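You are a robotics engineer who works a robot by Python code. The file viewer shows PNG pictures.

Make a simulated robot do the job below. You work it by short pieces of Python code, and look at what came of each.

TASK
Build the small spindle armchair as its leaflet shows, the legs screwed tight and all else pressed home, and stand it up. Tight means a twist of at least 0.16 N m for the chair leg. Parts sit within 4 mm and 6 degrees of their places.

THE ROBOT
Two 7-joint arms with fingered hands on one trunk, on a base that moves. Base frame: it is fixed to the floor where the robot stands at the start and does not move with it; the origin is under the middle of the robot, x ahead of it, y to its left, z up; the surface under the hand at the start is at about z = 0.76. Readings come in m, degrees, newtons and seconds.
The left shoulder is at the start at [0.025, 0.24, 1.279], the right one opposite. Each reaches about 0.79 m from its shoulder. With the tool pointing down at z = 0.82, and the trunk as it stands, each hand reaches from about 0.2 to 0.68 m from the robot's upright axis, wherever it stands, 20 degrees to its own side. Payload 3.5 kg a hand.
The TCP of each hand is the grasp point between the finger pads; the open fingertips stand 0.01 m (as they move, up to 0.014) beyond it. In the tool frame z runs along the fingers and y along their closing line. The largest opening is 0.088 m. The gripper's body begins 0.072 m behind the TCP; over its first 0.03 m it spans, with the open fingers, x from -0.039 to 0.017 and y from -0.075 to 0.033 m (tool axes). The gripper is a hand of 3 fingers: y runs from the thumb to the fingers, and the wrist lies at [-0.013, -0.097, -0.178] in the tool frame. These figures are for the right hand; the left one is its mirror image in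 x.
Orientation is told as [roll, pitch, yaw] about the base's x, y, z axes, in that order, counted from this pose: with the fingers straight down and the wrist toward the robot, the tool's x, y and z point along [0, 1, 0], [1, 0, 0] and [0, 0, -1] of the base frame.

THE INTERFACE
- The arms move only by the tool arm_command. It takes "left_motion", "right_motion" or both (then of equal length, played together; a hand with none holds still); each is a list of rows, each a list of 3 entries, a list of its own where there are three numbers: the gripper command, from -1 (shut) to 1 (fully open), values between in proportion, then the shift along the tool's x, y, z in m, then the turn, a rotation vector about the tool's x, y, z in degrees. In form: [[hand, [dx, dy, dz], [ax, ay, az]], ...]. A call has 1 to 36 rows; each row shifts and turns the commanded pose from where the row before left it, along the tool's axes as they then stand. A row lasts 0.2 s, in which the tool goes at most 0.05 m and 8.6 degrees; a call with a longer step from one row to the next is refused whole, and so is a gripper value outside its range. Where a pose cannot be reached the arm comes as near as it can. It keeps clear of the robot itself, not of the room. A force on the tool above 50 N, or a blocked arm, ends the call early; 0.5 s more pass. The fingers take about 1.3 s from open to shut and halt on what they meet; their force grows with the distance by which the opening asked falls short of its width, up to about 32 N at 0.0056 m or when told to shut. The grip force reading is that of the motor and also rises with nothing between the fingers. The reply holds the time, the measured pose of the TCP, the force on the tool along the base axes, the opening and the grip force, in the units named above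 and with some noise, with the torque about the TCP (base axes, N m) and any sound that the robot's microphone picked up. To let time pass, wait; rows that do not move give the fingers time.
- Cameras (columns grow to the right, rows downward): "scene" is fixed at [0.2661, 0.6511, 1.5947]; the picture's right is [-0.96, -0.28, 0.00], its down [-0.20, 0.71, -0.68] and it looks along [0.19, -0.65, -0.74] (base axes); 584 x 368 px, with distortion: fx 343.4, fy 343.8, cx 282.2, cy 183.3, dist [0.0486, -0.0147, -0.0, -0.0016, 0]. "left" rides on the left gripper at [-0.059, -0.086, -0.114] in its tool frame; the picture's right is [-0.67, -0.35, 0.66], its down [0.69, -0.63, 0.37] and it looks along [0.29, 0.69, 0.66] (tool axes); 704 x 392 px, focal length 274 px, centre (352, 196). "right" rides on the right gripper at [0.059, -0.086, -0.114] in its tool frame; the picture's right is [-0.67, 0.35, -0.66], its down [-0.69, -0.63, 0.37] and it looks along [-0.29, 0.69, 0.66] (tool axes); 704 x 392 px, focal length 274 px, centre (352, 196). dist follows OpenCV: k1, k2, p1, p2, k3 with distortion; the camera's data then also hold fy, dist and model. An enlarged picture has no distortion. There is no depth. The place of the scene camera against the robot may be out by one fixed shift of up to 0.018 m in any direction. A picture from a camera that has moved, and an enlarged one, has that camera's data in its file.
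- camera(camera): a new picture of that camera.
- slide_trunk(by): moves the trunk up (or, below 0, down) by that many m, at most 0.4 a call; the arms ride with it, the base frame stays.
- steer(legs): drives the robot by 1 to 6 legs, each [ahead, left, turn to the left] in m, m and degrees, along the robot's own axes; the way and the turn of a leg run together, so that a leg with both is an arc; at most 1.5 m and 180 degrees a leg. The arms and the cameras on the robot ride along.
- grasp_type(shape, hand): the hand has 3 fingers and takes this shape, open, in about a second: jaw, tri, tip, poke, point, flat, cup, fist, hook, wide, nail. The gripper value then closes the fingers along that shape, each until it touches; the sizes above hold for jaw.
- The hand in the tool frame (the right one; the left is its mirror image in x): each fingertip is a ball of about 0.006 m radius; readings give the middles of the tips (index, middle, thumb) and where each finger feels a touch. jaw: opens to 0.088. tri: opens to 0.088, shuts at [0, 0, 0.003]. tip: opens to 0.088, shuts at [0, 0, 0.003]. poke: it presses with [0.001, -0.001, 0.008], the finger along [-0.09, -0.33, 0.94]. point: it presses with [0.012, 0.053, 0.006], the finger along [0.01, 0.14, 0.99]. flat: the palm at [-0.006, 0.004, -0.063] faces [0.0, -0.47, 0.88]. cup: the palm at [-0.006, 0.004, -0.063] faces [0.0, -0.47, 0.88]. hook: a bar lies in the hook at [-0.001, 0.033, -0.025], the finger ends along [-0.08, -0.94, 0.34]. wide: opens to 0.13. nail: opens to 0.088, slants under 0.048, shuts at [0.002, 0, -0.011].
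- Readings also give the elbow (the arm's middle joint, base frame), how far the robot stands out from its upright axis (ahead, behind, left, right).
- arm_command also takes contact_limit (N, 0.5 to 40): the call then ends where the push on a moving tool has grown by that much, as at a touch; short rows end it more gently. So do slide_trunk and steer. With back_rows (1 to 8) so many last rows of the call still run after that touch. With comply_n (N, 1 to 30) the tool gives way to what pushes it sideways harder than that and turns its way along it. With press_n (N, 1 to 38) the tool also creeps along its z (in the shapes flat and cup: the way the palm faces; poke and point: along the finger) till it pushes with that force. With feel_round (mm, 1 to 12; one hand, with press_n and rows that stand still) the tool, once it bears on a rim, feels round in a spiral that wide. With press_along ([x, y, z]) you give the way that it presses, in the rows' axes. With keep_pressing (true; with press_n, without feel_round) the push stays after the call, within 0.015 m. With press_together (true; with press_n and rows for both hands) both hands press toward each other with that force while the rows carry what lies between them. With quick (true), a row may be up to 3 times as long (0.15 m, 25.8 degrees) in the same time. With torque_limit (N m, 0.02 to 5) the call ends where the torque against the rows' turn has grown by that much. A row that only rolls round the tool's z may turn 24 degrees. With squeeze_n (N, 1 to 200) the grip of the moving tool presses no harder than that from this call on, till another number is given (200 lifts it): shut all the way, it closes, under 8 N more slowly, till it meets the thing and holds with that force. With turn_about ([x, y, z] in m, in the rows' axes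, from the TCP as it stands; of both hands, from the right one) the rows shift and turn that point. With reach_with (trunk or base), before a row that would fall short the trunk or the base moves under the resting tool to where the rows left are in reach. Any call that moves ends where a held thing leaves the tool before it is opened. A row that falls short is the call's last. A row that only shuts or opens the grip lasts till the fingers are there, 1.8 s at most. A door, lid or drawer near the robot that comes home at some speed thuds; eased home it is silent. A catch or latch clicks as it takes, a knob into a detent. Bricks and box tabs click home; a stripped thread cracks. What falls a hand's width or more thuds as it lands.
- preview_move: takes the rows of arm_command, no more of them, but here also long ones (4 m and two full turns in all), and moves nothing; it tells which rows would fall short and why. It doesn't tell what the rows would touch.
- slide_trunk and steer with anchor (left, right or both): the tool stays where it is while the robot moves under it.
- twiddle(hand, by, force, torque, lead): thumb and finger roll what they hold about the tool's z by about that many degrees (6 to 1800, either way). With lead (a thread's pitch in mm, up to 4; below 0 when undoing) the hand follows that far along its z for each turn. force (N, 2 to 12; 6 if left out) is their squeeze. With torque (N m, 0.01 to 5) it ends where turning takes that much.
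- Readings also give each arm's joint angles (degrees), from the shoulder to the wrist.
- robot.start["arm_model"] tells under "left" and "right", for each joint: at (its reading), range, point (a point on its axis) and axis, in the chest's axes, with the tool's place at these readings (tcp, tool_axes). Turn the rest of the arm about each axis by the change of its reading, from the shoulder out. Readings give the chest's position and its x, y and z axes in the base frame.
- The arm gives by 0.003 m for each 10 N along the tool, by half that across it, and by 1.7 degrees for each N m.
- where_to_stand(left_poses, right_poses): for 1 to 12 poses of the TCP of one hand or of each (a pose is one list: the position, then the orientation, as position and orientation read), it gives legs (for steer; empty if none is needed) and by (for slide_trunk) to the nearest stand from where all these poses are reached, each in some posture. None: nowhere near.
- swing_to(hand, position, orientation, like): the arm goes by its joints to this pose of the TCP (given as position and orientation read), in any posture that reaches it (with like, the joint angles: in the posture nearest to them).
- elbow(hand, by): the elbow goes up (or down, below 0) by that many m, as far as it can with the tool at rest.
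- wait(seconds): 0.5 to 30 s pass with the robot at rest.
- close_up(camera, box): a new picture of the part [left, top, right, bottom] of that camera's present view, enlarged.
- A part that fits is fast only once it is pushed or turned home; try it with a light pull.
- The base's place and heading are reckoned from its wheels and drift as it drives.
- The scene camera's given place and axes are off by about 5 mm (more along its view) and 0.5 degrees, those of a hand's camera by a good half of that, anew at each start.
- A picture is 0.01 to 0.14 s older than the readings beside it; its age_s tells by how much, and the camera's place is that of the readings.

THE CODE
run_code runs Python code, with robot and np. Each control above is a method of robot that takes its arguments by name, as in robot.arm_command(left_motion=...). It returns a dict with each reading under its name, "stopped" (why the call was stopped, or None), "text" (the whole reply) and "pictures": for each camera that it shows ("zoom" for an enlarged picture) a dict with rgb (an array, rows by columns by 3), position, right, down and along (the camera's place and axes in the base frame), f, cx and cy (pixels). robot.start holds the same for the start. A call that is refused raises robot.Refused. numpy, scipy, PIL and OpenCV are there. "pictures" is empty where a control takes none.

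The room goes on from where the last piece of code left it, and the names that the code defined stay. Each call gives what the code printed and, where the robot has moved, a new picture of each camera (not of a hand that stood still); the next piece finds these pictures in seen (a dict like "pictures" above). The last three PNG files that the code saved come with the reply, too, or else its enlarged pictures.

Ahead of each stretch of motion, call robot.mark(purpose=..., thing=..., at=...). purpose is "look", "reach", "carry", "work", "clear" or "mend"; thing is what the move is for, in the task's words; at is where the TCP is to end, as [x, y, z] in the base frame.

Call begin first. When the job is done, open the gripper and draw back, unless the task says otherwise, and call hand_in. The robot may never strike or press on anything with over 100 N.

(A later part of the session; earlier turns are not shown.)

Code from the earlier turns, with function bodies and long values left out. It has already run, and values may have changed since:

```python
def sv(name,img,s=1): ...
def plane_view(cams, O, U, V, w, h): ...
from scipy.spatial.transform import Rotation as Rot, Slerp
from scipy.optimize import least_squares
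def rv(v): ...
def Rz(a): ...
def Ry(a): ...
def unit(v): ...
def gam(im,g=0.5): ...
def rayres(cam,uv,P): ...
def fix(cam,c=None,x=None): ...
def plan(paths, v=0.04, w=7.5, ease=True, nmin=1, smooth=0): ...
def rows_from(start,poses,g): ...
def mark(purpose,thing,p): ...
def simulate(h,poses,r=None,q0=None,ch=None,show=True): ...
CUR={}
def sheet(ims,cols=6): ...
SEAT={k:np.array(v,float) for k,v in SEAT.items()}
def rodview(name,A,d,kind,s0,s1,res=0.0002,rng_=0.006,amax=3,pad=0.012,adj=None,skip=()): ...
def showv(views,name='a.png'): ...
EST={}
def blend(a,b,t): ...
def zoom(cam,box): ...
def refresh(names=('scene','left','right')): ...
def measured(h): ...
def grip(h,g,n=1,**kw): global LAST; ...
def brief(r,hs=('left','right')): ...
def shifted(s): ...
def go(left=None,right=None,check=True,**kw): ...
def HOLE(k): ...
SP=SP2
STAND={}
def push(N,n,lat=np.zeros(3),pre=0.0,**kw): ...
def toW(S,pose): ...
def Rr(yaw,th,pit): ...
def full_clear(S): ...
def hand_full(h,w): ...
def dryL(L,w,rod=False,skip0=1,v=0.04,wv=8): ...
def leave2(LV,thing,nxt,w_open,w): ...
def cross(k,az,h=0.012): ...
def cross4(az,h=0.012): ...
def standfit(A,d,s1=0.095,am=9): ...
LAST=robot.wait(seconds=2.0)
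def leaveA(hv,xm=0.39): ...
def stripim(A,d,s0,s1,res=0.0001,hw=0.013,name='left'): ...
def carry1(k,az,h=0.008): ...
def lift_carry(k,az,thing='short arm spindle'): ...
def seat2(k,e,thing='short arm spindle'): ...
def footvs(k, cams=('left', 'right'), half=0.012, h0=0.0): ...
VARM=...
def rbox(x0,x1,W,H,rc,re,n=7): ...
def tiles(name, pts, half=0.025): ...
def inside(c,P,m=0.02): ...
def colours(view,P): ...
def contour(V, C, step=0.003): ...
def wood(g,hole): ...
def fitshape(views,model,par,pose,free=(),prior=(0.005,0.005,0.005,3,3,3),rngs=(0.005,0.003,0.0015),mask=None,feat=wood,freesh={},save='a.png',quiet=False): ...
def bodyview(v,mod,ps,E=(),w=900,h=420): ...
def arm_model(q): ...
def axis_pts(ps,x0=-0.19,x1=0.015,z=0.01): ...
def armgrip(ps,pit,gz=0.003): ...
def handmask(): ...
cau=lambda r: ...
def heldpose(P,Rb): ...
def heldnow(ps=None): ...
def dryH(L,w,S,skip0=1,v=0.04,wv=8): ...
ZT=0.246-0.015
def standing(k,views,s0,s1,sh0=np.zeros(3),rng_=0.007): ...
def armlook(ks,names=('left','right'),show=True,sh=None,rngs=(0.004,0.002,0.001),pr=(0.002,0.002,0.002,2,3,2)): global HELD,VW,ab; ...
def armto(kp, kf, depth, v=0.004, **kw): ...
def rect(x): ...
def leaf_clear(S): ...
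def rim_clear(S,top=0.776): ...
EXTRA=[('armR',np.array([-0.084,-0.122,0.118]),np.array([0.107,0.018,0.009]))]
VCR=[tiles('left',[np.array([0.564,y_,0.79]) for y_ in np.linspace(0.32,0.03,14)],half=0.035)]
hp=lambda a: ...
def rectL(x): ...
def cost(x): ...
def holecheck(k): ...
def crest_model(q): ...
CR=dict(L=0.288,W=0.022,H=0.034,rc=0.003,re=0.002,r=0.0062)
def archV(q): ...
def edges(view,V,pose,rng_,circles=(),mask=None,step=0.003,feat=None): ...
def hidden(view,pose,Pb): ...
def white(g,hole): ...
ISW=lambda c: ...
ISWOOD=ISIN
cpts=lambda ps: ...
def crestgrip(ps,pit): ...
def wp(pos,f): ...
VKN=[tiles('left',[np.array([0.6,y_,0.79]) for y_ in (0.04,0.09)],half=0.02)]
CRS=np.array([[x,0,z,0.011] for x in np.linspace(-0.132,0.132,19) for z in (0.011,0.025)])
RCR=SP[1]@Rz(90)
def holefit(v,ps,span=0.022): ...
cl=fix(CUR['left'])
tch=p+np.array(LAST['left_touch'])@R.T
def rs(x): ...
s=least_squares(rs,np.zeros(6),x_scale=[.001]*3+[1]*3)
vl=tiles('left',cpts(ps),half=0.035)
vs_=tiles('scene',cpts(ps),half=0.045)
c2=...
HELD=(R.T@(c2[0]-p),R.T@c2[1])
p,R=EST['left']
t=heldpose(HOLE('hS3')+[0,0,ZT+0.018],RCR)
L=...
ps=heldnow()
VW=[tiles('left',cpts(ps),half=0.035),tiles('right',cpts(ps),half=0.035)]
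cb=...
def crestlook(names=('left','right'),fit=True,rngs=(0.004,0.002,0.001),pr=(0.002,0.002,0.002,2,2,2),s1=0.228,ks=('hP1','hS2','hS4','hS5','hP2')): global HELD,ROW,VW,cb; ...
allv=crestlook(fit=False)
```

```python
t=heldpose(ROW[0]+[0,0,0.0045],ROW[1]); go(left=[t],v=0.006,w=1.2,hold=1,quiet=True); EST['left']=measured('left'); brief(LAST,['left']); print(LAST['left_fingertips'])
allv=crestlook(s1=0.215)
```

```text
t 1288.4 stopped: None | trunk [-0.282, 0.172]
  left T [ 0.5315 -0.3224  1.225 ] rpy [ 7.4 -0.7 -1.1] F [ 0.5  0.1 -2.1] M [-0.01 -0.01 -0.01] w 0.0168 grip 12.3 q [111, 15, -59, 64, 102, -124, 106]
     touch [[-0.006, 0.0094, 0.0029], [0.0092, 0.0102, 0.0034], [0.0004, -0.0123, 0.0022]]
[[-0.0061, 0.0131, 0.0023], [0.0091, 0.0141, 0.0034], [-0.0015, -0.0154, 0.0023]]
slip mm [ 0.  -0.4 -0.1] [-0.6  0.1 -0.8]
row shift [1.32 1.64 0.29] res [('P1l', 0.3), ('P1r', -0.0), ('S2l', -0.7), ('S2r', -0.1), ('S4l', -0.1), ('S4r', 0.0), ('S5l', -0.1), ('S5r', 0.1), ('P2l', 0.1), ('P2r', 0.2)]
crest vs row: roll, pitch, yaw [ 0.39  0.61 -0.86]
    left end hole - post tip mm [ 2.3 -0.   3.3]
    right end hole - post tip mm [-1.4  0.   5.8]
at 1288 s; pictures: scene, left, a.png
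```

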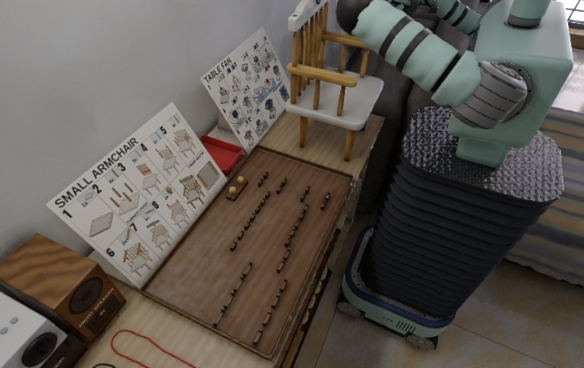

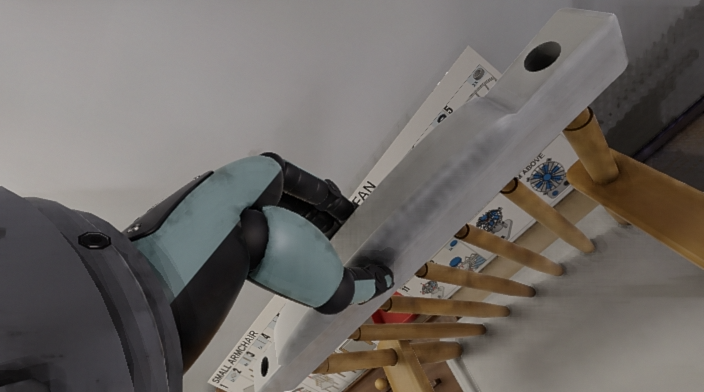

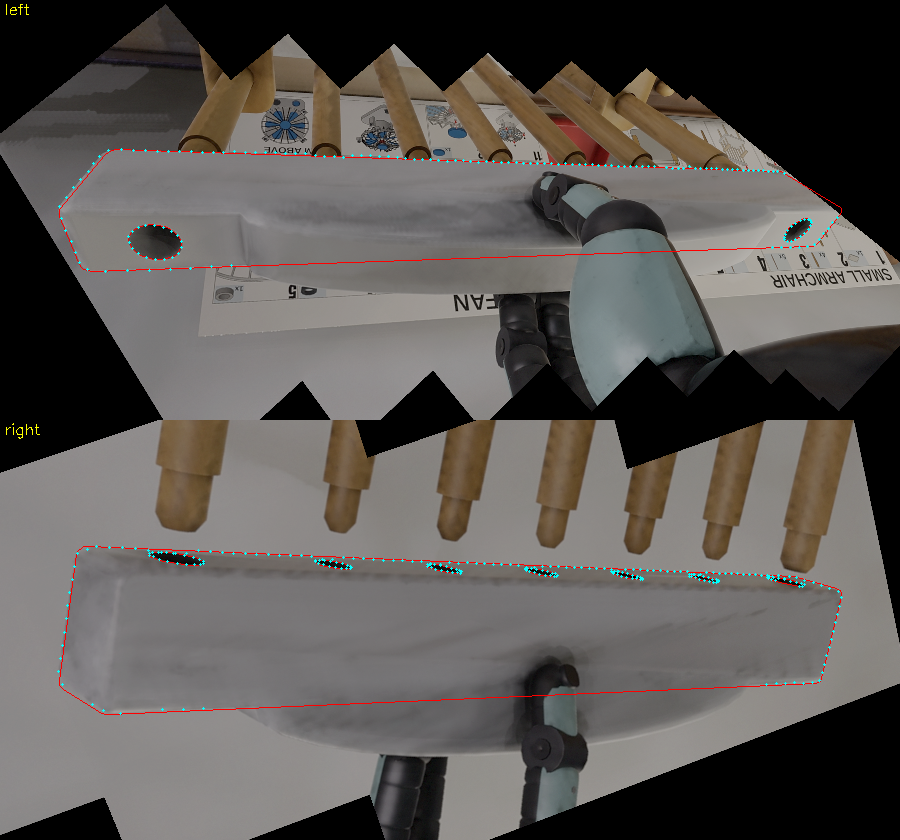

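```python
t=heldpose(ROW[0]+[0,0,0.002],ROW[1]@Ry(-0.3)); go(left=[t],v=0.003,w=1.0,hold=1,quiet=True); EST['left']=measured('left'); brief(LAST,['left'])
allv=crestlook(s1=0.212)
```

```text
t 1289.5 stopped: None | trunk [-0.282, 0.172]
  left T [ 0.5316 -0.3237  1.2209] rpy [ 8.2 -1.1 -0.2] F [-1.1 -1.1 -1.8] M [-0.03  0.   -0.01] w 0.0168 grip 13.0 q [111, 14, -60, 63, 103, -125, 107]
     touch [[-0.0067, 0.0098, 0.0027], [0.0087, 0.0095, 0.0029], [0.0, -0.0117, 0.0028]]
slip mm [-0.1  0.   0. ] [ 0.   0.1 -0. ]
row shift [1.18 0.59 0.29] res [('P1l', 0.1), ('P1r', -0.2), ('S2l', 1.0), ('S2r', -0.2), ('S4l', -0.2), ('S4r', -0.1), ('S5l', -0.1), ('S5r', 0.0), ('P2l', 0.2), ('P2r', 0.2)]
crest vs row: roll, pitch, yaw [ 0.06 -0.26  0.04]
    left end hole - post tip mm [ 0.3 -0.4  2.8]
    right end hole - post tip mm [ 0.5 -0.4  1.6]
at 1289 s; pictures: scene, a.png
```

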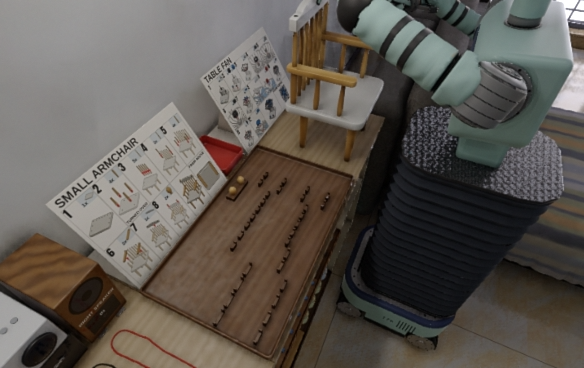

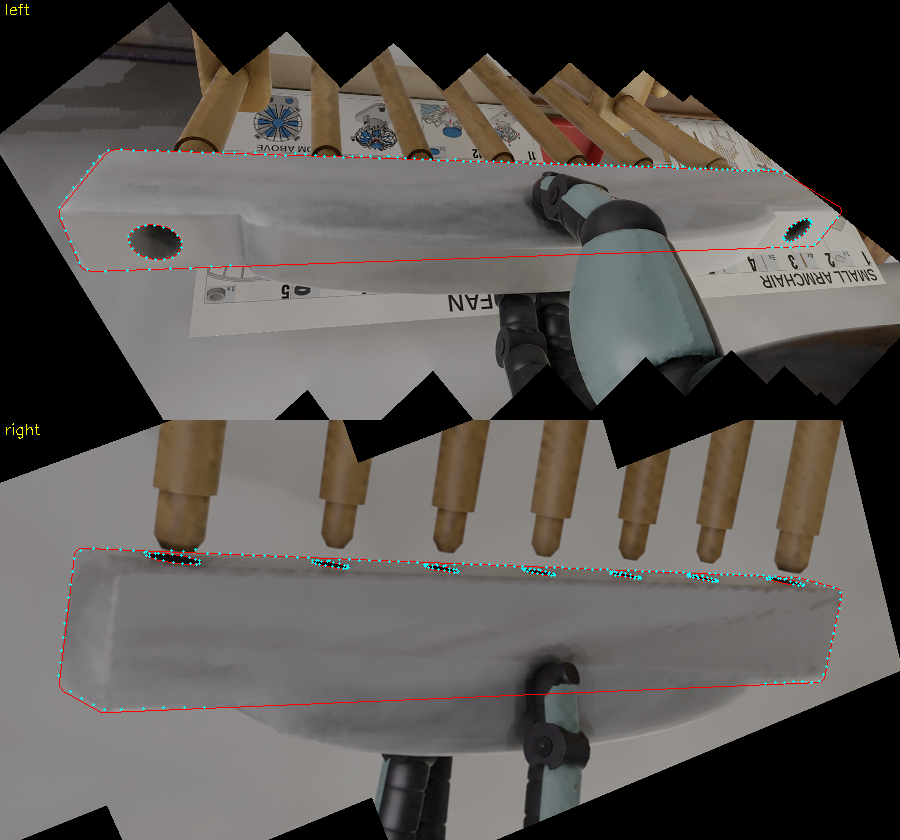

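```python
p,R=EST['left']; mark('work','crest rail',p-[0,0,0.016])
go(left=[(p+[-0.0002,0.0002,-0.001],R),(p+[-0.0002,0.0002,-0.0115],R)],v=0.002,contact_limit=3.5,quiet=True); EST['left']=measured('left'); brief(LAST,['left'])
allv=crestlook(s1=0.203,pr=(0.002,0.002,0.003,2,3,2),rngs=(0.005,0.003,0.0015))
```

```text
t 1291.2 stopped: None | trunk [-0.282, 0.172]
  left T [ 0.5325 -0.3234  1.2102] rpy [ 8.2 -1.1 -0.2] F [ 0.1  0.4 -1.9] M [-0.    0.02 -0.02] w 0.0168 grip 12.0 q [110, 14, -60, 65, 102, -124, 108]
     touch [[-0.0059, 0.0104, 0.0027], [0.0096, 0.0099, 0.0025], [-0.0006, -0.0114, 0.0025]]
slip mm [0.  0.3 0. ] [ 0.6 -0.1  0. ]
row shift [2.28 2.11 0.3 ] res [('P1l', 0.0), ('P1r', -0.1), ('S2l', 1.1), ('S2r', -0.2), ('S4l', -0.3), ('S4r', 0.0), ('S5l', -0.2), ('S5r', 0.1), ('P2l', 0.3), ('P2r', 0.1)]
crest vs row: roll, pitch, yaw [-0.05 -0.93  0.05]
    left end hole - post tip mm [-0.  -0.4 -7.6]
    right end hole - post tip mm [  0.2  -0.3 -11.6]
at 1291 s; pictures: scene, left, a.png
```

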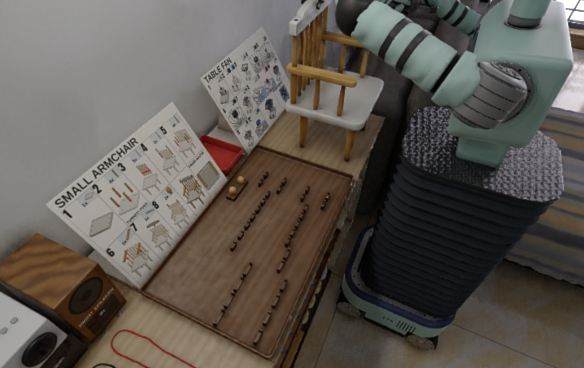

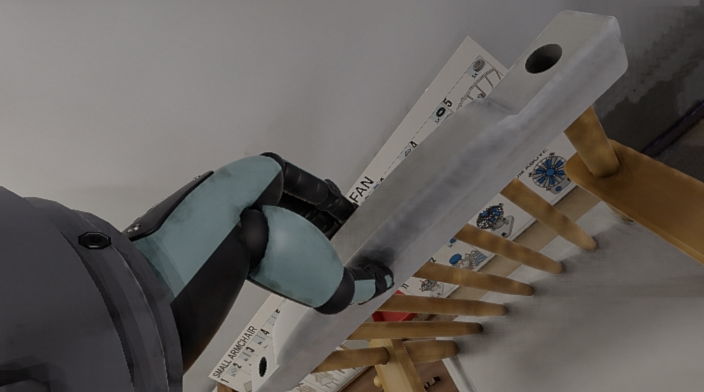

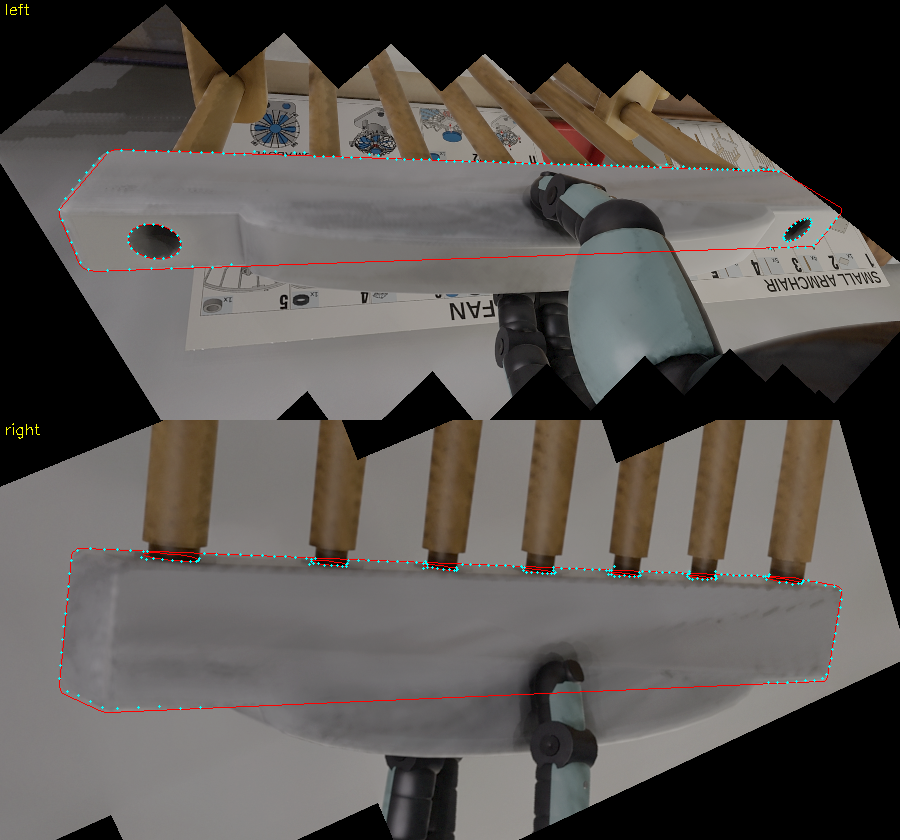

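```python
push(14,8,squeeze_n=14)
allv=crestlook(s1=0.198,pr=(0.002,0.002,0.003,2,3,2),rngs=(0.005,0.003,0.0015))
```

```text
t 1293.2 stopped: None | trunk [-0.282, 0.172]
  left T [ 0.5314 -0.3231  1.2022] rpy [ 8.1 -1.4 -0.1] F [ 2.2 -0.7 11.6] mean [0.92 0.47 8.54] M [ 0.04 -0.02  0.  ] w 0.0176 grip 14.1 q [109, 14, -61, 66, 101, -124, 108]
     touch [[-0.0051, 0.0107, 0.0033], [0.01, 0.0095, 0.0014], [0.0001, -0.0122, 0.0018]]
  + heard snap
     went mm [-0.6 -0.7 -7.4] tips [[-0.004, 0.0131, 0.0024], [0.0098, 0.0142, 0.0023], [0.0005, -0.0155, 0.0025]] ['heard: snap']
slip mm [ 0.3 -0.   2.1] [-0.8 -0.  -0.1]
row shift [2.1  1.12 0.22] res [('P1l', 0.1), ('P1r', -0.2), ('S2l', 1.1), ('S2r', -0.2), ('S4l', -0.2), ('S4r', -0.0), ('S5l', -0.1), ('S5r', 0.0), ('P2l', 0.2), ('P2r', 0.1)]
crest vs row: roll, pitch, yaw [-0.27  0.05  0.09]
    left end hole - post tip mm [ -0.1  -0.2 -15. ]
    right end hole - post tip mm [  0.3  -0.2 -14.8]
at 1293 s; pictures: scene, left, a.png
```

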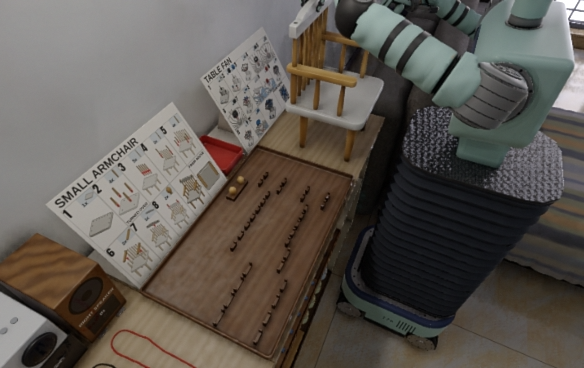

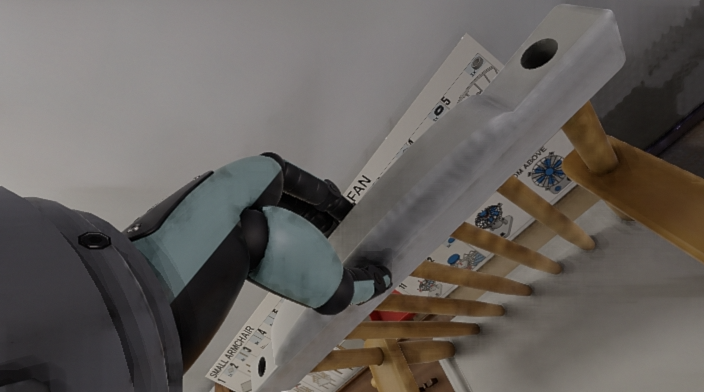

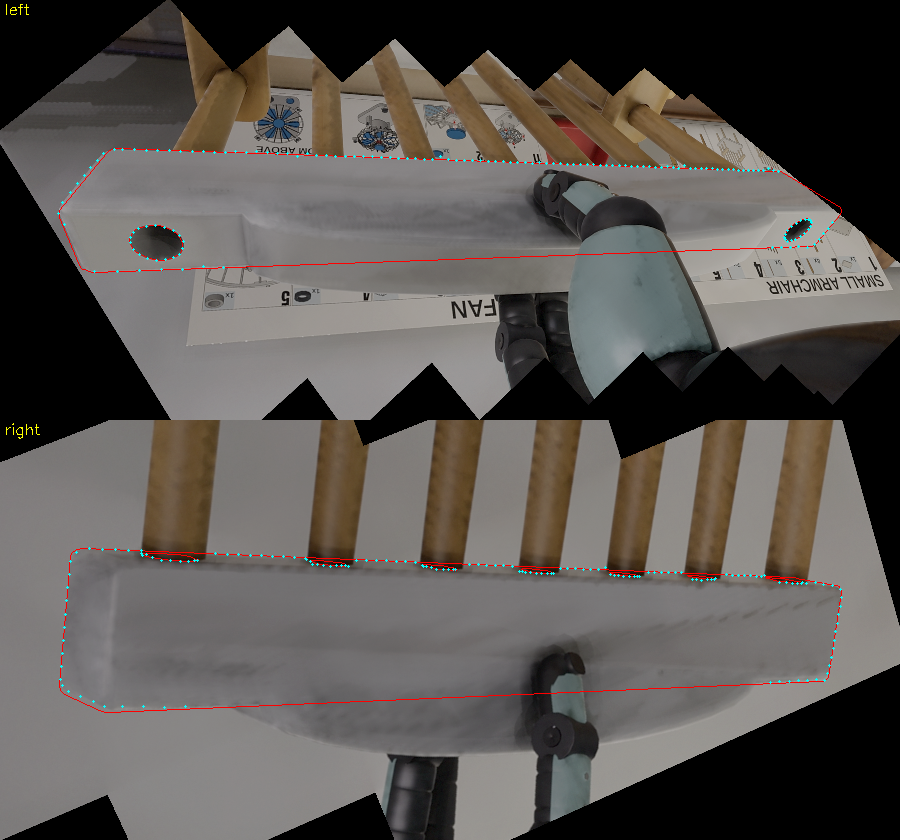

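```python
CRP=(cb[0].copy(),cb[1].copy()); EXTRA.append(('crest',np.array([0,0,0.2315]),np.array([0.0112,0.1425,0.017]))); EXTRA.append(('arch',np.array([0,0,0.256]),np.array([0.0112,0.095,0.008])))
zk=zoom('scene',[215,165,265,205]); vks=dict(name='scene',tiles=[fix(zk)],C=fix(zk)['position'],sh=np.array([-0.0008,0.0026,-0.0007]))
def upv(v,P,half=0.025,res=0.0001):
    C=v['C']; P=P-v['sh']; u=unit(P-C); a=unit(np.cross(u,[0,0,1.])); b=np.cross(u,a); n=int(2*half/res)
    cc=dict(position=C+v['sh'],right=a,down=b,along=u,f=np.linalg.norm(P-C)/res,cx=n/2,cy=n/2,fixed=True)
    cc['rgb']=gam(plane_view(v['tiles'],P-half*a-half*b,a*res,b*res,n,n),0.6).copy(); return cc
vA=dict(name='left',tiles=[fix(VARM[0]),fix(VARM[2])],C=fix(VARM[0])['position'],sh=np.zeros(3))
ims=[upv(v,np.array([0.600,y_,0.79]))['rgb'] for y_ in (0.043,0.092) for v in (VKN[0],VCR[2],vks)]
sv('a.png',sheet(ims,3))
zl=zoom('scene',[160,190,184,206]); sv('b.png',gam(zl['rgb'],0.7))
```

```text
at 1293 s; pictures: a.png, b.png
```

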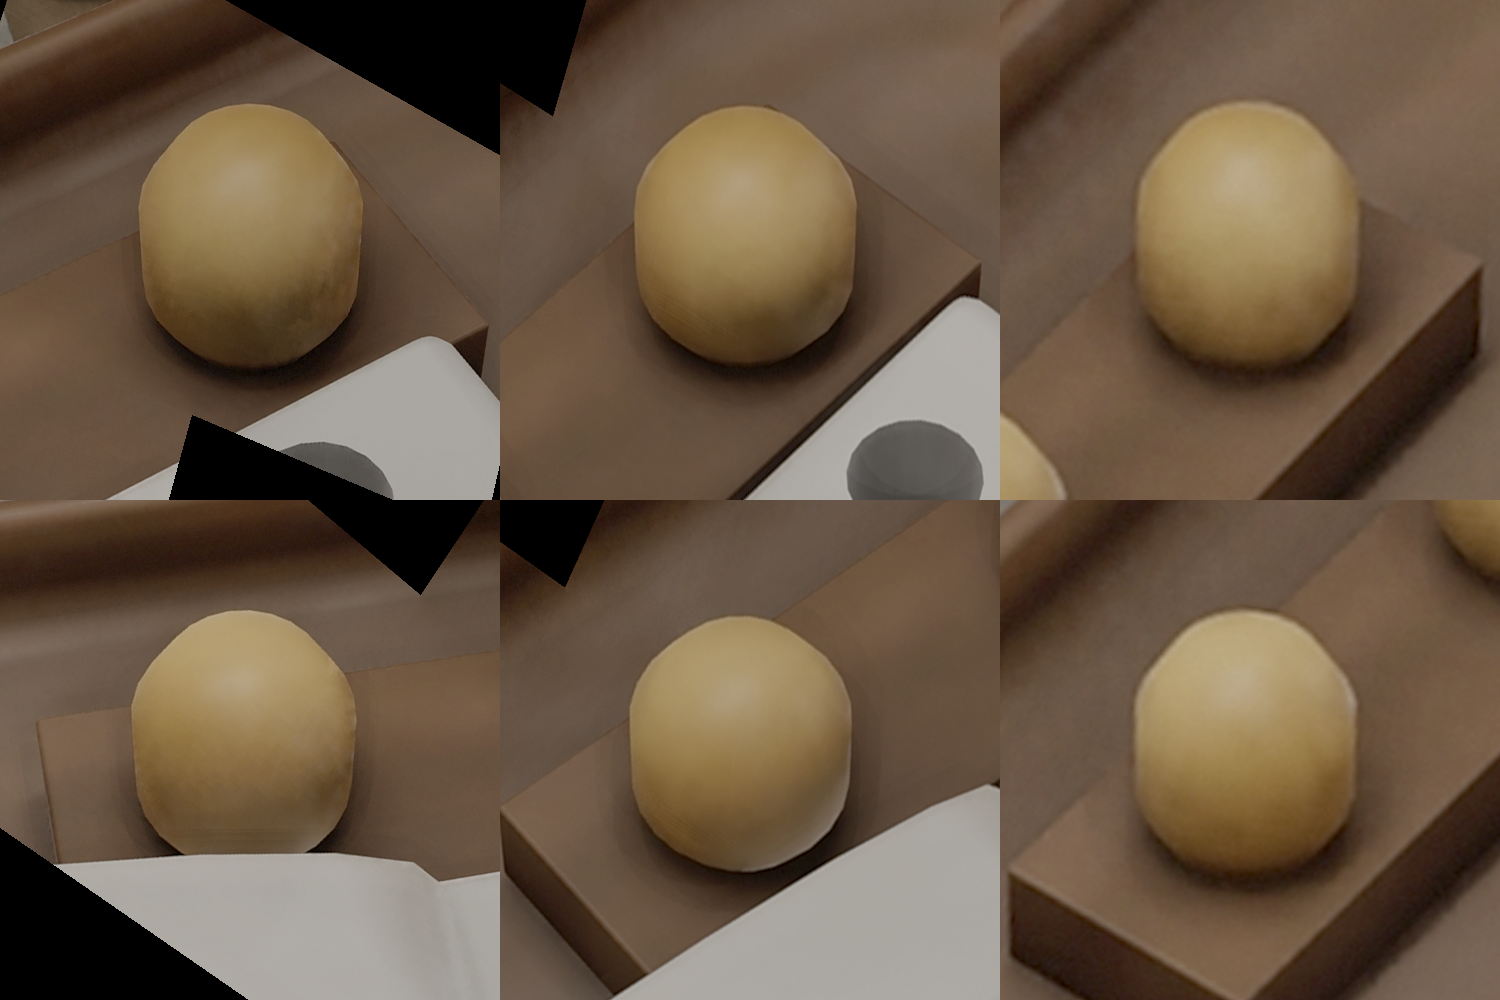

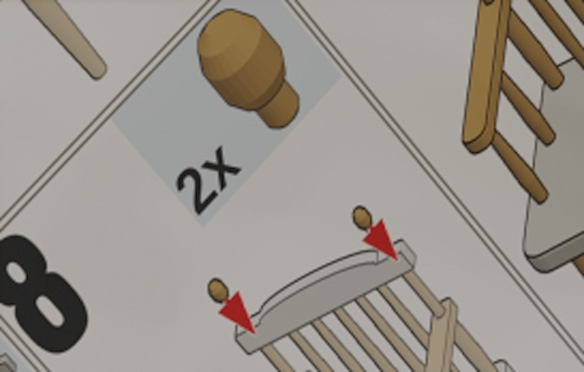

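```python
ISIN=ISWOOD
def revolve(prof,n=24): return np.array([[r*np.cos(a),r*np.sin(a),z] for z,r in prof for a in np.linspace(0,2*np.pi,n,endpoint=False)])
KN=dict(r=0.011,z1=0.007,z2=0.018,z3=0.026,r0=0.0075,r3=0.005)
def knob_model(q): return revolve([(0,q['r0']),(q['z1'],q['r']),(q['z2'],q['r']),(q['z3'],q['r3'])]),[]
_ed=edges
def edges(view,V,pose,rng_,circles=(),mask=None,step=0.003,feat=None): return _ed(view,V,pose,rng_,circles,mask,step if np.ptp(V[:,0])>0.05 else 0.0015,feat)
KP_={}
for nm,y_ in (('a',0.043),('b',0.092)):
    VKN[0]['sh']=np.zeros(3); VCR[2]['sh']=np.zeros(3); vks['sh']=np.array([-0.0008,0.0026,-0.0007])
    qk,KP_[nm]=fitshape([VKN[0],VCR[2],vks],knob_model,KN,(np.array([0.600,y_,0.778]),np.eye(3)),free=('r','z2','z3','r3') if nm=='a' else (),prior=(0.003,0.003,0.003,0.05,0.05,0.05),rngs=(0.003,0.002,0.001),freesh={1:0.001,2:0.002},save='a.png' if nm=='a' else None); KN.update(qk); print({k:round(float(v),4) for k,v in qk.items()},KP_[nm][0])
def knobgrip(P,yaw,pit):
    R=Rz(yaw+90)@Rr(0,0,pit); return (P+[0,0,0.5*(KN['z1']+KN['z2'])]-R@np.array([0.002,-0.0005,0.003]),R)
HK={'far':CRP[0]+CRP[1]@[-0.122,0,0.034],'near':CRP[0]+CRP[1]@[0.122,0,0.034]}; print(HK)
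p,R=EST['left']
for pit in (20,28):
    for yaw in (0,-12):
        t=knobgrip(HK['far']+[0,0,0.025],yaw,pit); t2=knobgrip(HK['far'],yaw,pit)
        q_,lg=simulate('left',[blend((p+[0,0,0.05],R),t,f) for f in (0,0.3,0.6,1)]+[t2],show=False); print(pit,yaw,'err',round(max(l[0] for l in lg),4),np.round(lg[-2][5]),'body',round(min(l[2] for l in lg),3),full_clear(toW(hand_full('left',0.018),t2)),full_clear(toW(hand_full('left',0.034),t2)))
```

```text
left n 52 med mm 0.07 sh [0. 0. 0.]
   left n 52 med mm 0.06 sh [-0.4  0.2 -0.2]
   scene n 53 med mm 0.16 sh [-0.8  3.  -0.9]
{'r': 0.0111, 'z1': 0.007, 'z2': 0.0175, 'z3': 0.0232, 'r0': 0.0075, 'r3': 0.0084} [0.6011 0.0423 0.7777]
   left n 47 med mm 0.09 sh [0. 0. 0.]
   left n 51 med mm 0.05 sh [-0.3  0.1 -0.5]
   scene n 53 med mm 0.15 sh [-0.8  3.1 -0.8]
{'r': 0.0111, 'z1': 0.007, 'z2': 0.0175, 'z3': 0.0232, 'r0': 0.0075, 'r3': 0.0084} [0.6006 0.0926 0.778 ]
{'far': array([ 0.5318, -0.4431,  1.2071]), 'near': array([ 0.5297, -0.1991,  1.2069])}
20 0 err 0.0001 [114.   3. -51.  46.  89. -97. 102.] body 0.048 ('crest_', 5) ('crest_', 10)
20 -12 err 0.0001 [111.   4. -46.  46.  90. -92.  86.] body 0.053 ('crest_', 6) ('crest_', 9)
28 0 err 0.0001 [108.   7. -50.  56.  86. -92. 107.] body 0.064 ('crest_', 4) ('crest_', 10)
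28 -12 err 0.0001 [106.   7. -44.  54.  88. -88.  89.] body 0.067 ('crest_', 5) ('crest_', 10)
at 1293 s; pictures: a.png
```

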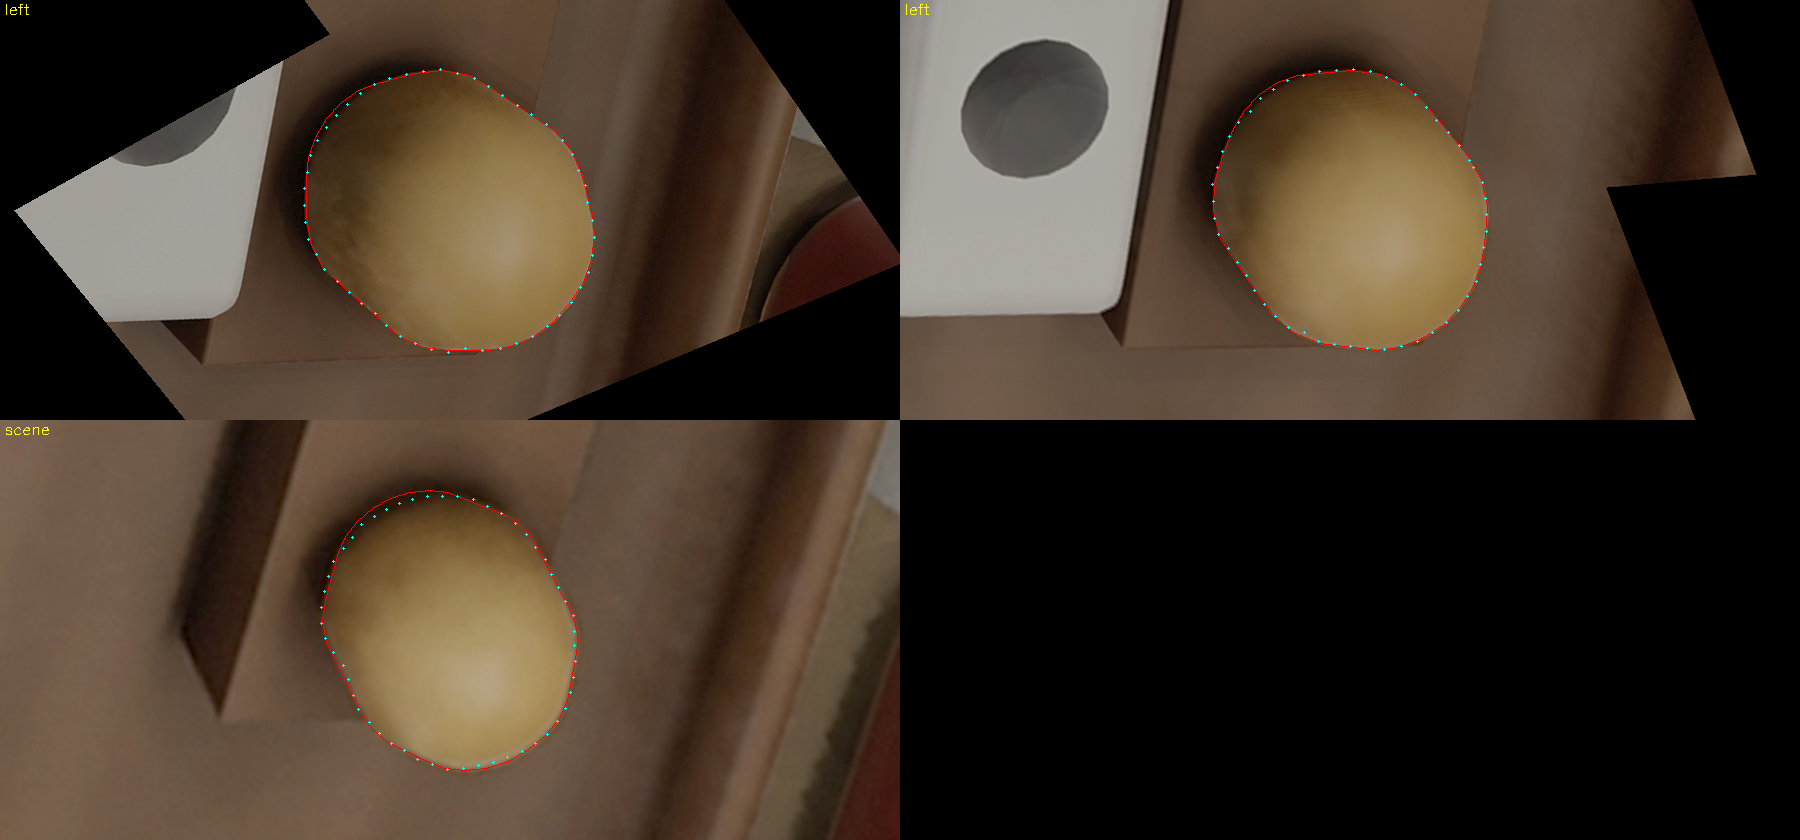

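```python
p,R=EST['left']; PIT=22
t=knobgrip(HK['far']+[0,0,0.03],-5,PIT); t2=knobgrip(HK['far']-[0,0,0.004],-5,PIT)
pl=plan({'left':[(p,R),(p+[0,0,0.05],R),t,t2]},0.04,8)['left']; print(robot.preview_move(left_motion=rows_from((p,R),pl,0))['text'].split('\n')[0])
tg=knobgrip(KP_['b'][0],20,PIT); hv=(tg[0]+[0,0,0.035],tg[1])
def wp(pos,f): return (np.array(pos,float),blend((p,R),hv,f)[1])
LV=[(p+[0,0,0.055],R),wp([0.50,-0.22,1.27],0.1),wp([0.47,-0.08,1.22],0.3),wp([0.50,0.04,1.05],0.7),wp([0.585,0.09,0.89],1),hv]
lg=dryL(LV+[tg],0.034,skip0=2); print([np.round(l[5]).astype(int).tolist() for l in lg[::4]])
S=toW(hand_full('left',0.034),tg); print('leaflet',leaf_clear(S),'other knob',(np.linalg.norm(S[:,:3]-KP_['a'][0]-[0,0,0.012],axis=1)-S[:,3]-0.013).min(),'lowest',(S[:,2]-S[:,3]).min())
```

```text
every row is in reach
left hand ('tray', -7) [30, 33, 33, 36, 44, 71, 98, 122, 145, 147, 158, 169, 171, 175, 148, 118, 83, 47, 14, -7]
left err 0.0001 margin 23 body 0.091 low elbow [0.2114 0.1824 1.0318] q end [ 36.  44. -36.  65.  56. -42.  60.]
    room clearance of forearm (0.109, array([0.4834, 0.1326, 0.9539]), 'table')
   forearm ('tray', 127)
   every row is in reach 22 hands 234
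[[112, 23, -58, 72, 111, -131, 111], [100, 52, -54, 106, 118, -130, 121], [70, 68, -39, 120, 100, -112, 110], [41, 69, -30, 113, 75, -83, 92], [35, 54, -32, 85, 61, -57, 73]]
leaflet 0.028070313848969304 other knob 0.026503250709620278 lowest 0.7802769123190694
at 1293 s; pictures: scene
```

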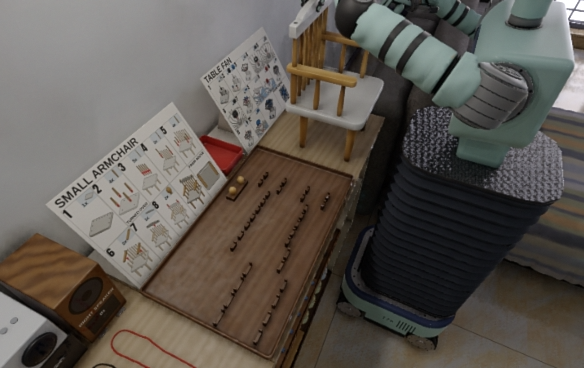

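```python
leave2(LV,'crest rail','knob',0.036,0.034)
def knobpts(ps): return [ps[0]+ps[1]@[0,0,0.008]]
vk=tiles('left',knobpts(KP_['b']),half=0.024); _,kb=fitshape([vk],knob_model,KN,KP_['b'],prior=(0.003,0.003,0.001,0.05,0.05,0.05),rngs=(0.004,0.002,0.001)); print(kb[0])
```

```text
t 1295.5 stopped: None | trunk [-0.284, 0.171]
  left T [ 0.5307 -0.3231  1.203 ] rpy [ 8.1 -1.3 -0.1] F [ 0.4  0.7 -0.3] mean [0.03 0.21 0.  ] M [ 0.   -0.01 -0.04] w 0.0347 grip 0.0 q [109, 14, -61, 66, 101, -124, 108]
     tips [[-0.0049, 0.0231, 0.0035], [0.0091, 0.0243, 0.0038], [0.0006, -0.0249, 0.0017]]
t 1300.8 stopped: None | trunk [-0.284, 0.171]
  left T [0.6013 0.0927 0.8244] rpy [-21.7  -0.1  20.1] F [-0.2 -0.2 -0.2] M [0.03 0.01 0.02] w 0.0341 grip 0.1 q [38, 50, -40, 74, 58, -46, 68]
   off target left [-0.6  0.6 -3.7] mm [0.3 0.1 0.1] elbow [0.2091 0.2048 1.0502]
   left n 37 med mm 0.08 sh [0. 0. 0.]
[0.5992 0.0947 0.7778]
at 1301 s; pictures: scene, left, a.png
```

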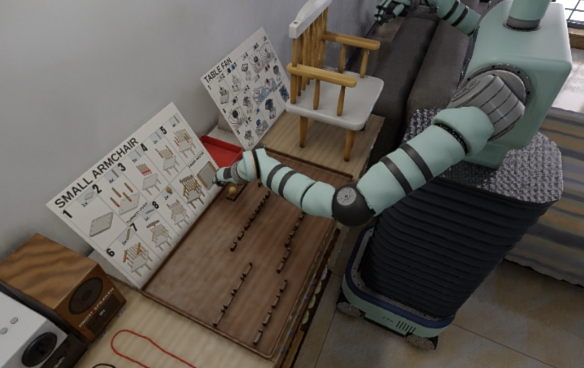

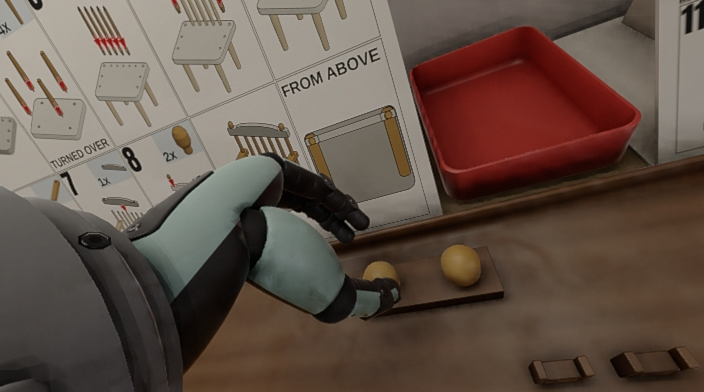

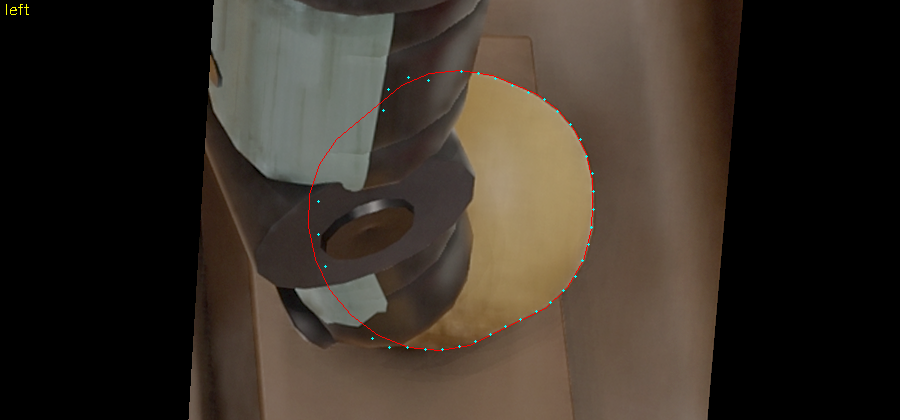

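```python
def pick_knob(kb,yaw,pit):
    global HELD
    tg=knobgrip(kb[0]-[0,0,0.0004],yaw,pit); mark('reach','knob',tg[0])
    go(left=[(tg[0]+[0,0,0.02],tg[1]),(tg[0]+[0,0,0.011],tg[1])],v=0.01,quiet=True); go(left=[tg],v=0.004,contact_limit=2.5,hold=1,quiet=True); EST['left']=measured('left'); er=tg[0]-EST['left'][0]; print('off',np.round(er*1000,1)); assert not LAST['stopped']
    if np.abs(er).max()>0.0015: go(left=[(EST['left'][0]+0.8*er,EST['left'][1])],v=0.003,quiet=True); EST['left']=measured('left'); print('off',np.round((tg[0]-EST['left'][0])*1000,1))
    grip('left',-1,n=2,squeeze_n=6); EST['left']=measured('left'); refresh(('left',)); p,R=EST['left']
    vk=tiles('left',knobpts(kb),half=0.024); _,k2=fitshape([vk],knob_model,KN,kb,prior=(0.002,0.002,0.001,0.5,0.5,0.05),rngs=(0.003,0.002,0.001)); print(k2[0])
    T_=p+np.array([t_ if t_ else [np.nan]*3 for t_ in LAST['left_touch']])@R.T-k2[0]; print('touch r,z mm',np.round(np.c_[np.linalg.norm(T_[:,:2],axis=1),T_[:,2]]*1000,1)); HELD=(R.T@(k2[0]-p),R.T@k2[1])
pick_knob(kb,20,PIT)
```

```text
off [ 0.1 -0.4  0.2]
t 1304.5 stopped: None | trunk [-0.284, 0.171]
  left T [0.6006 0.0944 0.7937] rpy [-22.1   0.1  20.1] F [ 3.2  1.1 -0.2] mean [1.02 0.2  0.5 ] M [ 0.01 -0.03 -0.03] w 0.019 grip 5.6 q [37, 47, -41, 68, 56, -40, 64]
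     touch [[-0.0032, 0.0092, 0.0032], [0.0126, 0.0172, 0.0103], [-0.0004, -0.0114, 0.0022]]
     tips [[-0.0053, 0.0127, 0.0037], [0.0083, 0.0188, 0.0036], [0.0, -0.0153, 0.0017]]
   left n 47 med mm 0.13 sh [0. 0. 0.]
[0.6002 0.0955 0.7786]
touch r,z mm [[10.3 13. ]
 [18.4  0.4]
 [11.8 12.9]]
at 1305 s; pictures: scene, left, a.png
```

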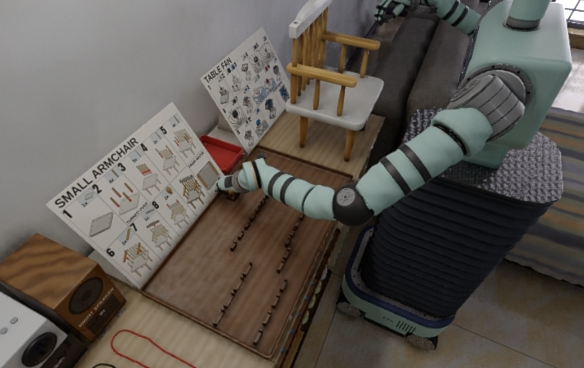

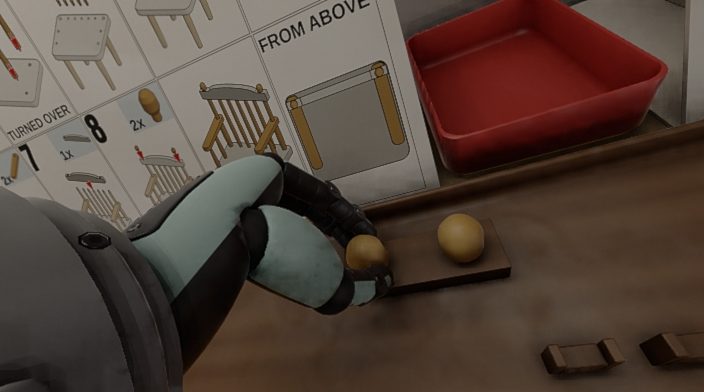

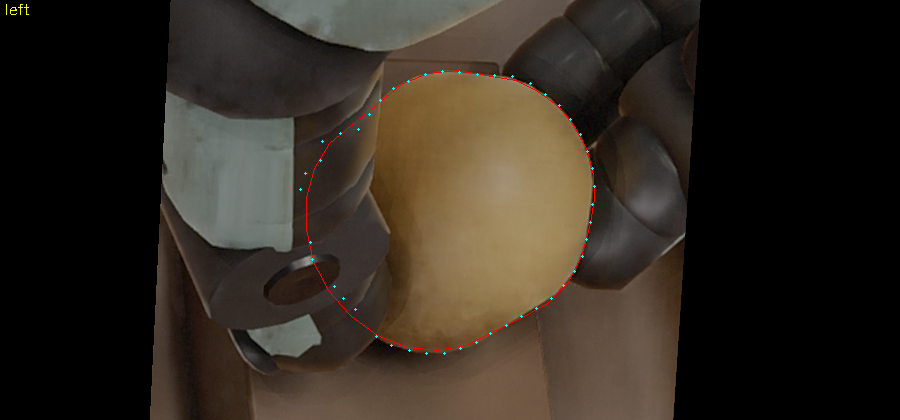

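```python
p,R=EST['left']; mark('carry','knob',knobgrip(HK['far'],-5,PIT)[0])
go(left=[(p+[0,0,0.003],R)],v=0.0015,hold=4,quiet=True); EST['left']=measured('left'); brief(LAST,['left']); print(LAST['left_fingertips']); refresh(('left',))
def knobfit(names=('left',),pr=(0.002,0.002,0.002,3,3,0.05),model=None,rngs=(0.003,0.002,0.001),sh=None):
    global HELD,kb,VK
    ps=heldnow(); VK=[tiles(n,knobpts(ps),half=0.026) for n in names]; VK=[v for v in VK if v]
    for v in VK: v['sh']=(sh or {}).get(v['name'],np.zeros(3)).copy()
    _,kb=fitshape(VK,model or knob_model,KN,ps,prior=pr,rngs=rngs,quiet=True); p,R=EST['left']; HELD=(R.T@(kb[0]-p),R.T@kb[1])
    T_=(p+np.array([t_ if t_ else [np.nan]*3 for t_ in LAST['left_touch']])@R.T-kb[0])@kb[1]; print('knob',np.round(kb[0],4),'slip',np.round((kb[0]-ps[0])*1000,1),'tilt',np.round(np.degrees(kb[1][:2,2]),1),'touch r,z mm',np.round(np.c_[np.linalg.norm(T_[:,:2],axis=1),T_[:,2]]*1000,1).tolist())
knobfit()
```

```text
t 1306.2 stopped: None | trunk [-0.284, 0.171]
  left T [0.6016 0.0937 0.7956] rpy [-22.1   0.1  20.1] F [-0.7 -0.7 -0.7] mean [-0.09 -0.33  0.3 ] M [ 0.01  0.01 -0.03] w 0.0179 grip 6.3 q [37, 48, -41, 68, 57, -41, 64]
     touch [[-0.0037, 0.0087, 0.0029], [0.0059, 0.0084, 0.0023], [0.0004, -0.0108, 0.0012]]
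[[-0.0065, 0.0119, 0.004], [0.0092, 0.013, 0.0021], [0.0, -0.0153, 0.0017]]
knob [0.6004 0.0949 0.7816] slip [-0.6  0.   0.5] tilt [0.5 2.1] touch r,z mm [[10.7, 12.9], [9.2, 10.1], [10.8, 12.7]]
at 1306 s; pictures: scene, a.png
```

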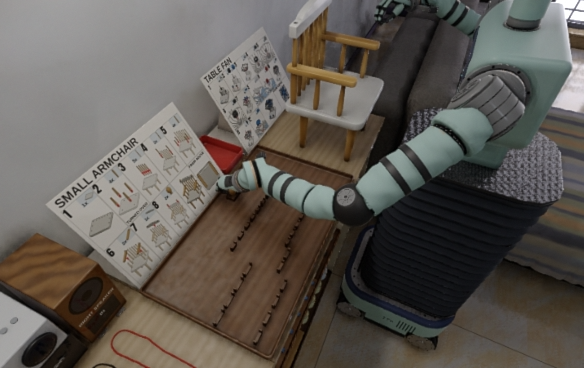

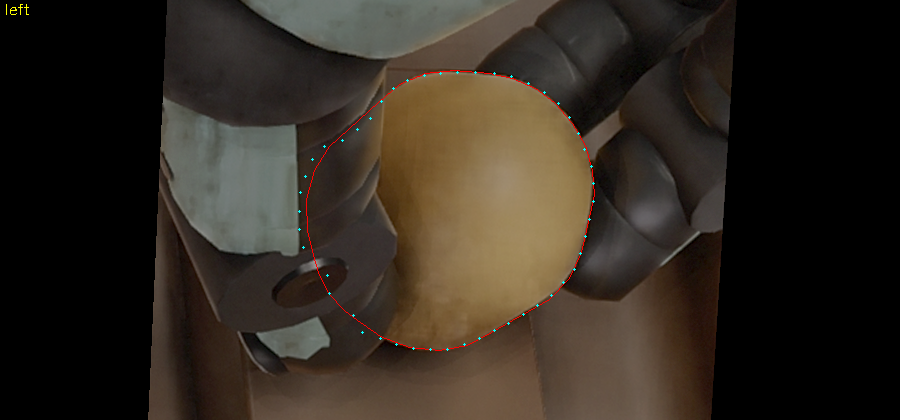

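```python
p,R=EST['left']
go(left=[(p+[0,0,0.014],R),(p+[0,0,0.035],R)],v=0.007,quiet=True); EST['left']=measured('left'); brief(LAST,['left']); refresh(('left',)); knobfit()
KNS=np.array([[0,0,0.012,0.012],[0,0,-0.008,0.0065]])
def knobpose(P,yaw,pit):
    R=knobgrip(P,yaw,pit)[1]; w_=np.cross(R@HELD[1][:,2],[0,0,1.]); R=Rot.from_rotvec(w_).as_matrix()@R; return (P-R@HELD[0],R)
p,R=EST['left']; t=knobpose(HK['far']+[0,0,0.026],-5,PIT)
def wp(pos,f): return (np.array(pos,float),blend((p,R),t,f)[1])
L=[wp([0.56,0.08,0.93],0.1),wp([0.49,0.02,1.12],0.4),wp([0.465,-0.12,1.24],0.7),wp([0.47,-0.30,1.27],0.9),wp([0.50,-0.42,1.265],1),t]
lg=dryH(L,0.018,KNS,v=0.036)
```

```text
t 1308.1 stopped: None | trunk [-0.284, 0.171]
  left T [0.6    0.0929 0.8302] rpy [-22.1   0.1  20.1] F [-0.1  0.6  0.2] M [-0.01 -0.01  0.03] w 0.0163 grip 6.0 q [38, 51, -39, 74, 58, -46, 68]
     touch [[-0.0037, 0.0078, 0.0028], [0.0061, 0.0094, 0.0027], [-0.0015, -0.0108, 0.0032]]
knob [0.5993 0.0935 0.815 ] slip [ 0.3 -0.1 -1.2] tilt [0.6 2.5] touch r,z mm [[9.6, 14.2], [9.9, 11.0], [11.6, 12.6]]
left hand ('arch_', 21) [82, 115, 147, 176, 191, 190, 188, 188, 174, 146, 119, 94, 71, 54, 47, 42, 39, 41, 41, 37, 33, 27, 21, 21]
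left err 0.0001 margin 23 body 0.051 low elbow [0.1965 0.2347 1.0752] q end [113.   4. -52.  48.  90. -93.  97.]
    room clearance of forearm (0.198, array([0.4617, 0.1292, 1.0431]), 'table')
   forearm ('arch_', 148)
   every row is in reach 25 hands 200
   held [36, 66, 99, 129, 157, 186, 216, 205, 193, 178, 150, 124, 101, 79, 62, 48, 48, 44, 44, 42, 36, 28, 16, 10, 11]
   q [[36, 58, -37, 88, 61, -55, 75], [40, 72, -32, 110, 77, -71, 87], [57, 78, -31, 120, 96, -87, 97], [83, 66, -40, 117, 109, -104, 112], [100, 44, -49, 104, 108, -109, 121], [109, 20, -52, 77, 99, -105, 114]]
at 1308 s; pictures: scene, left, a.png
```

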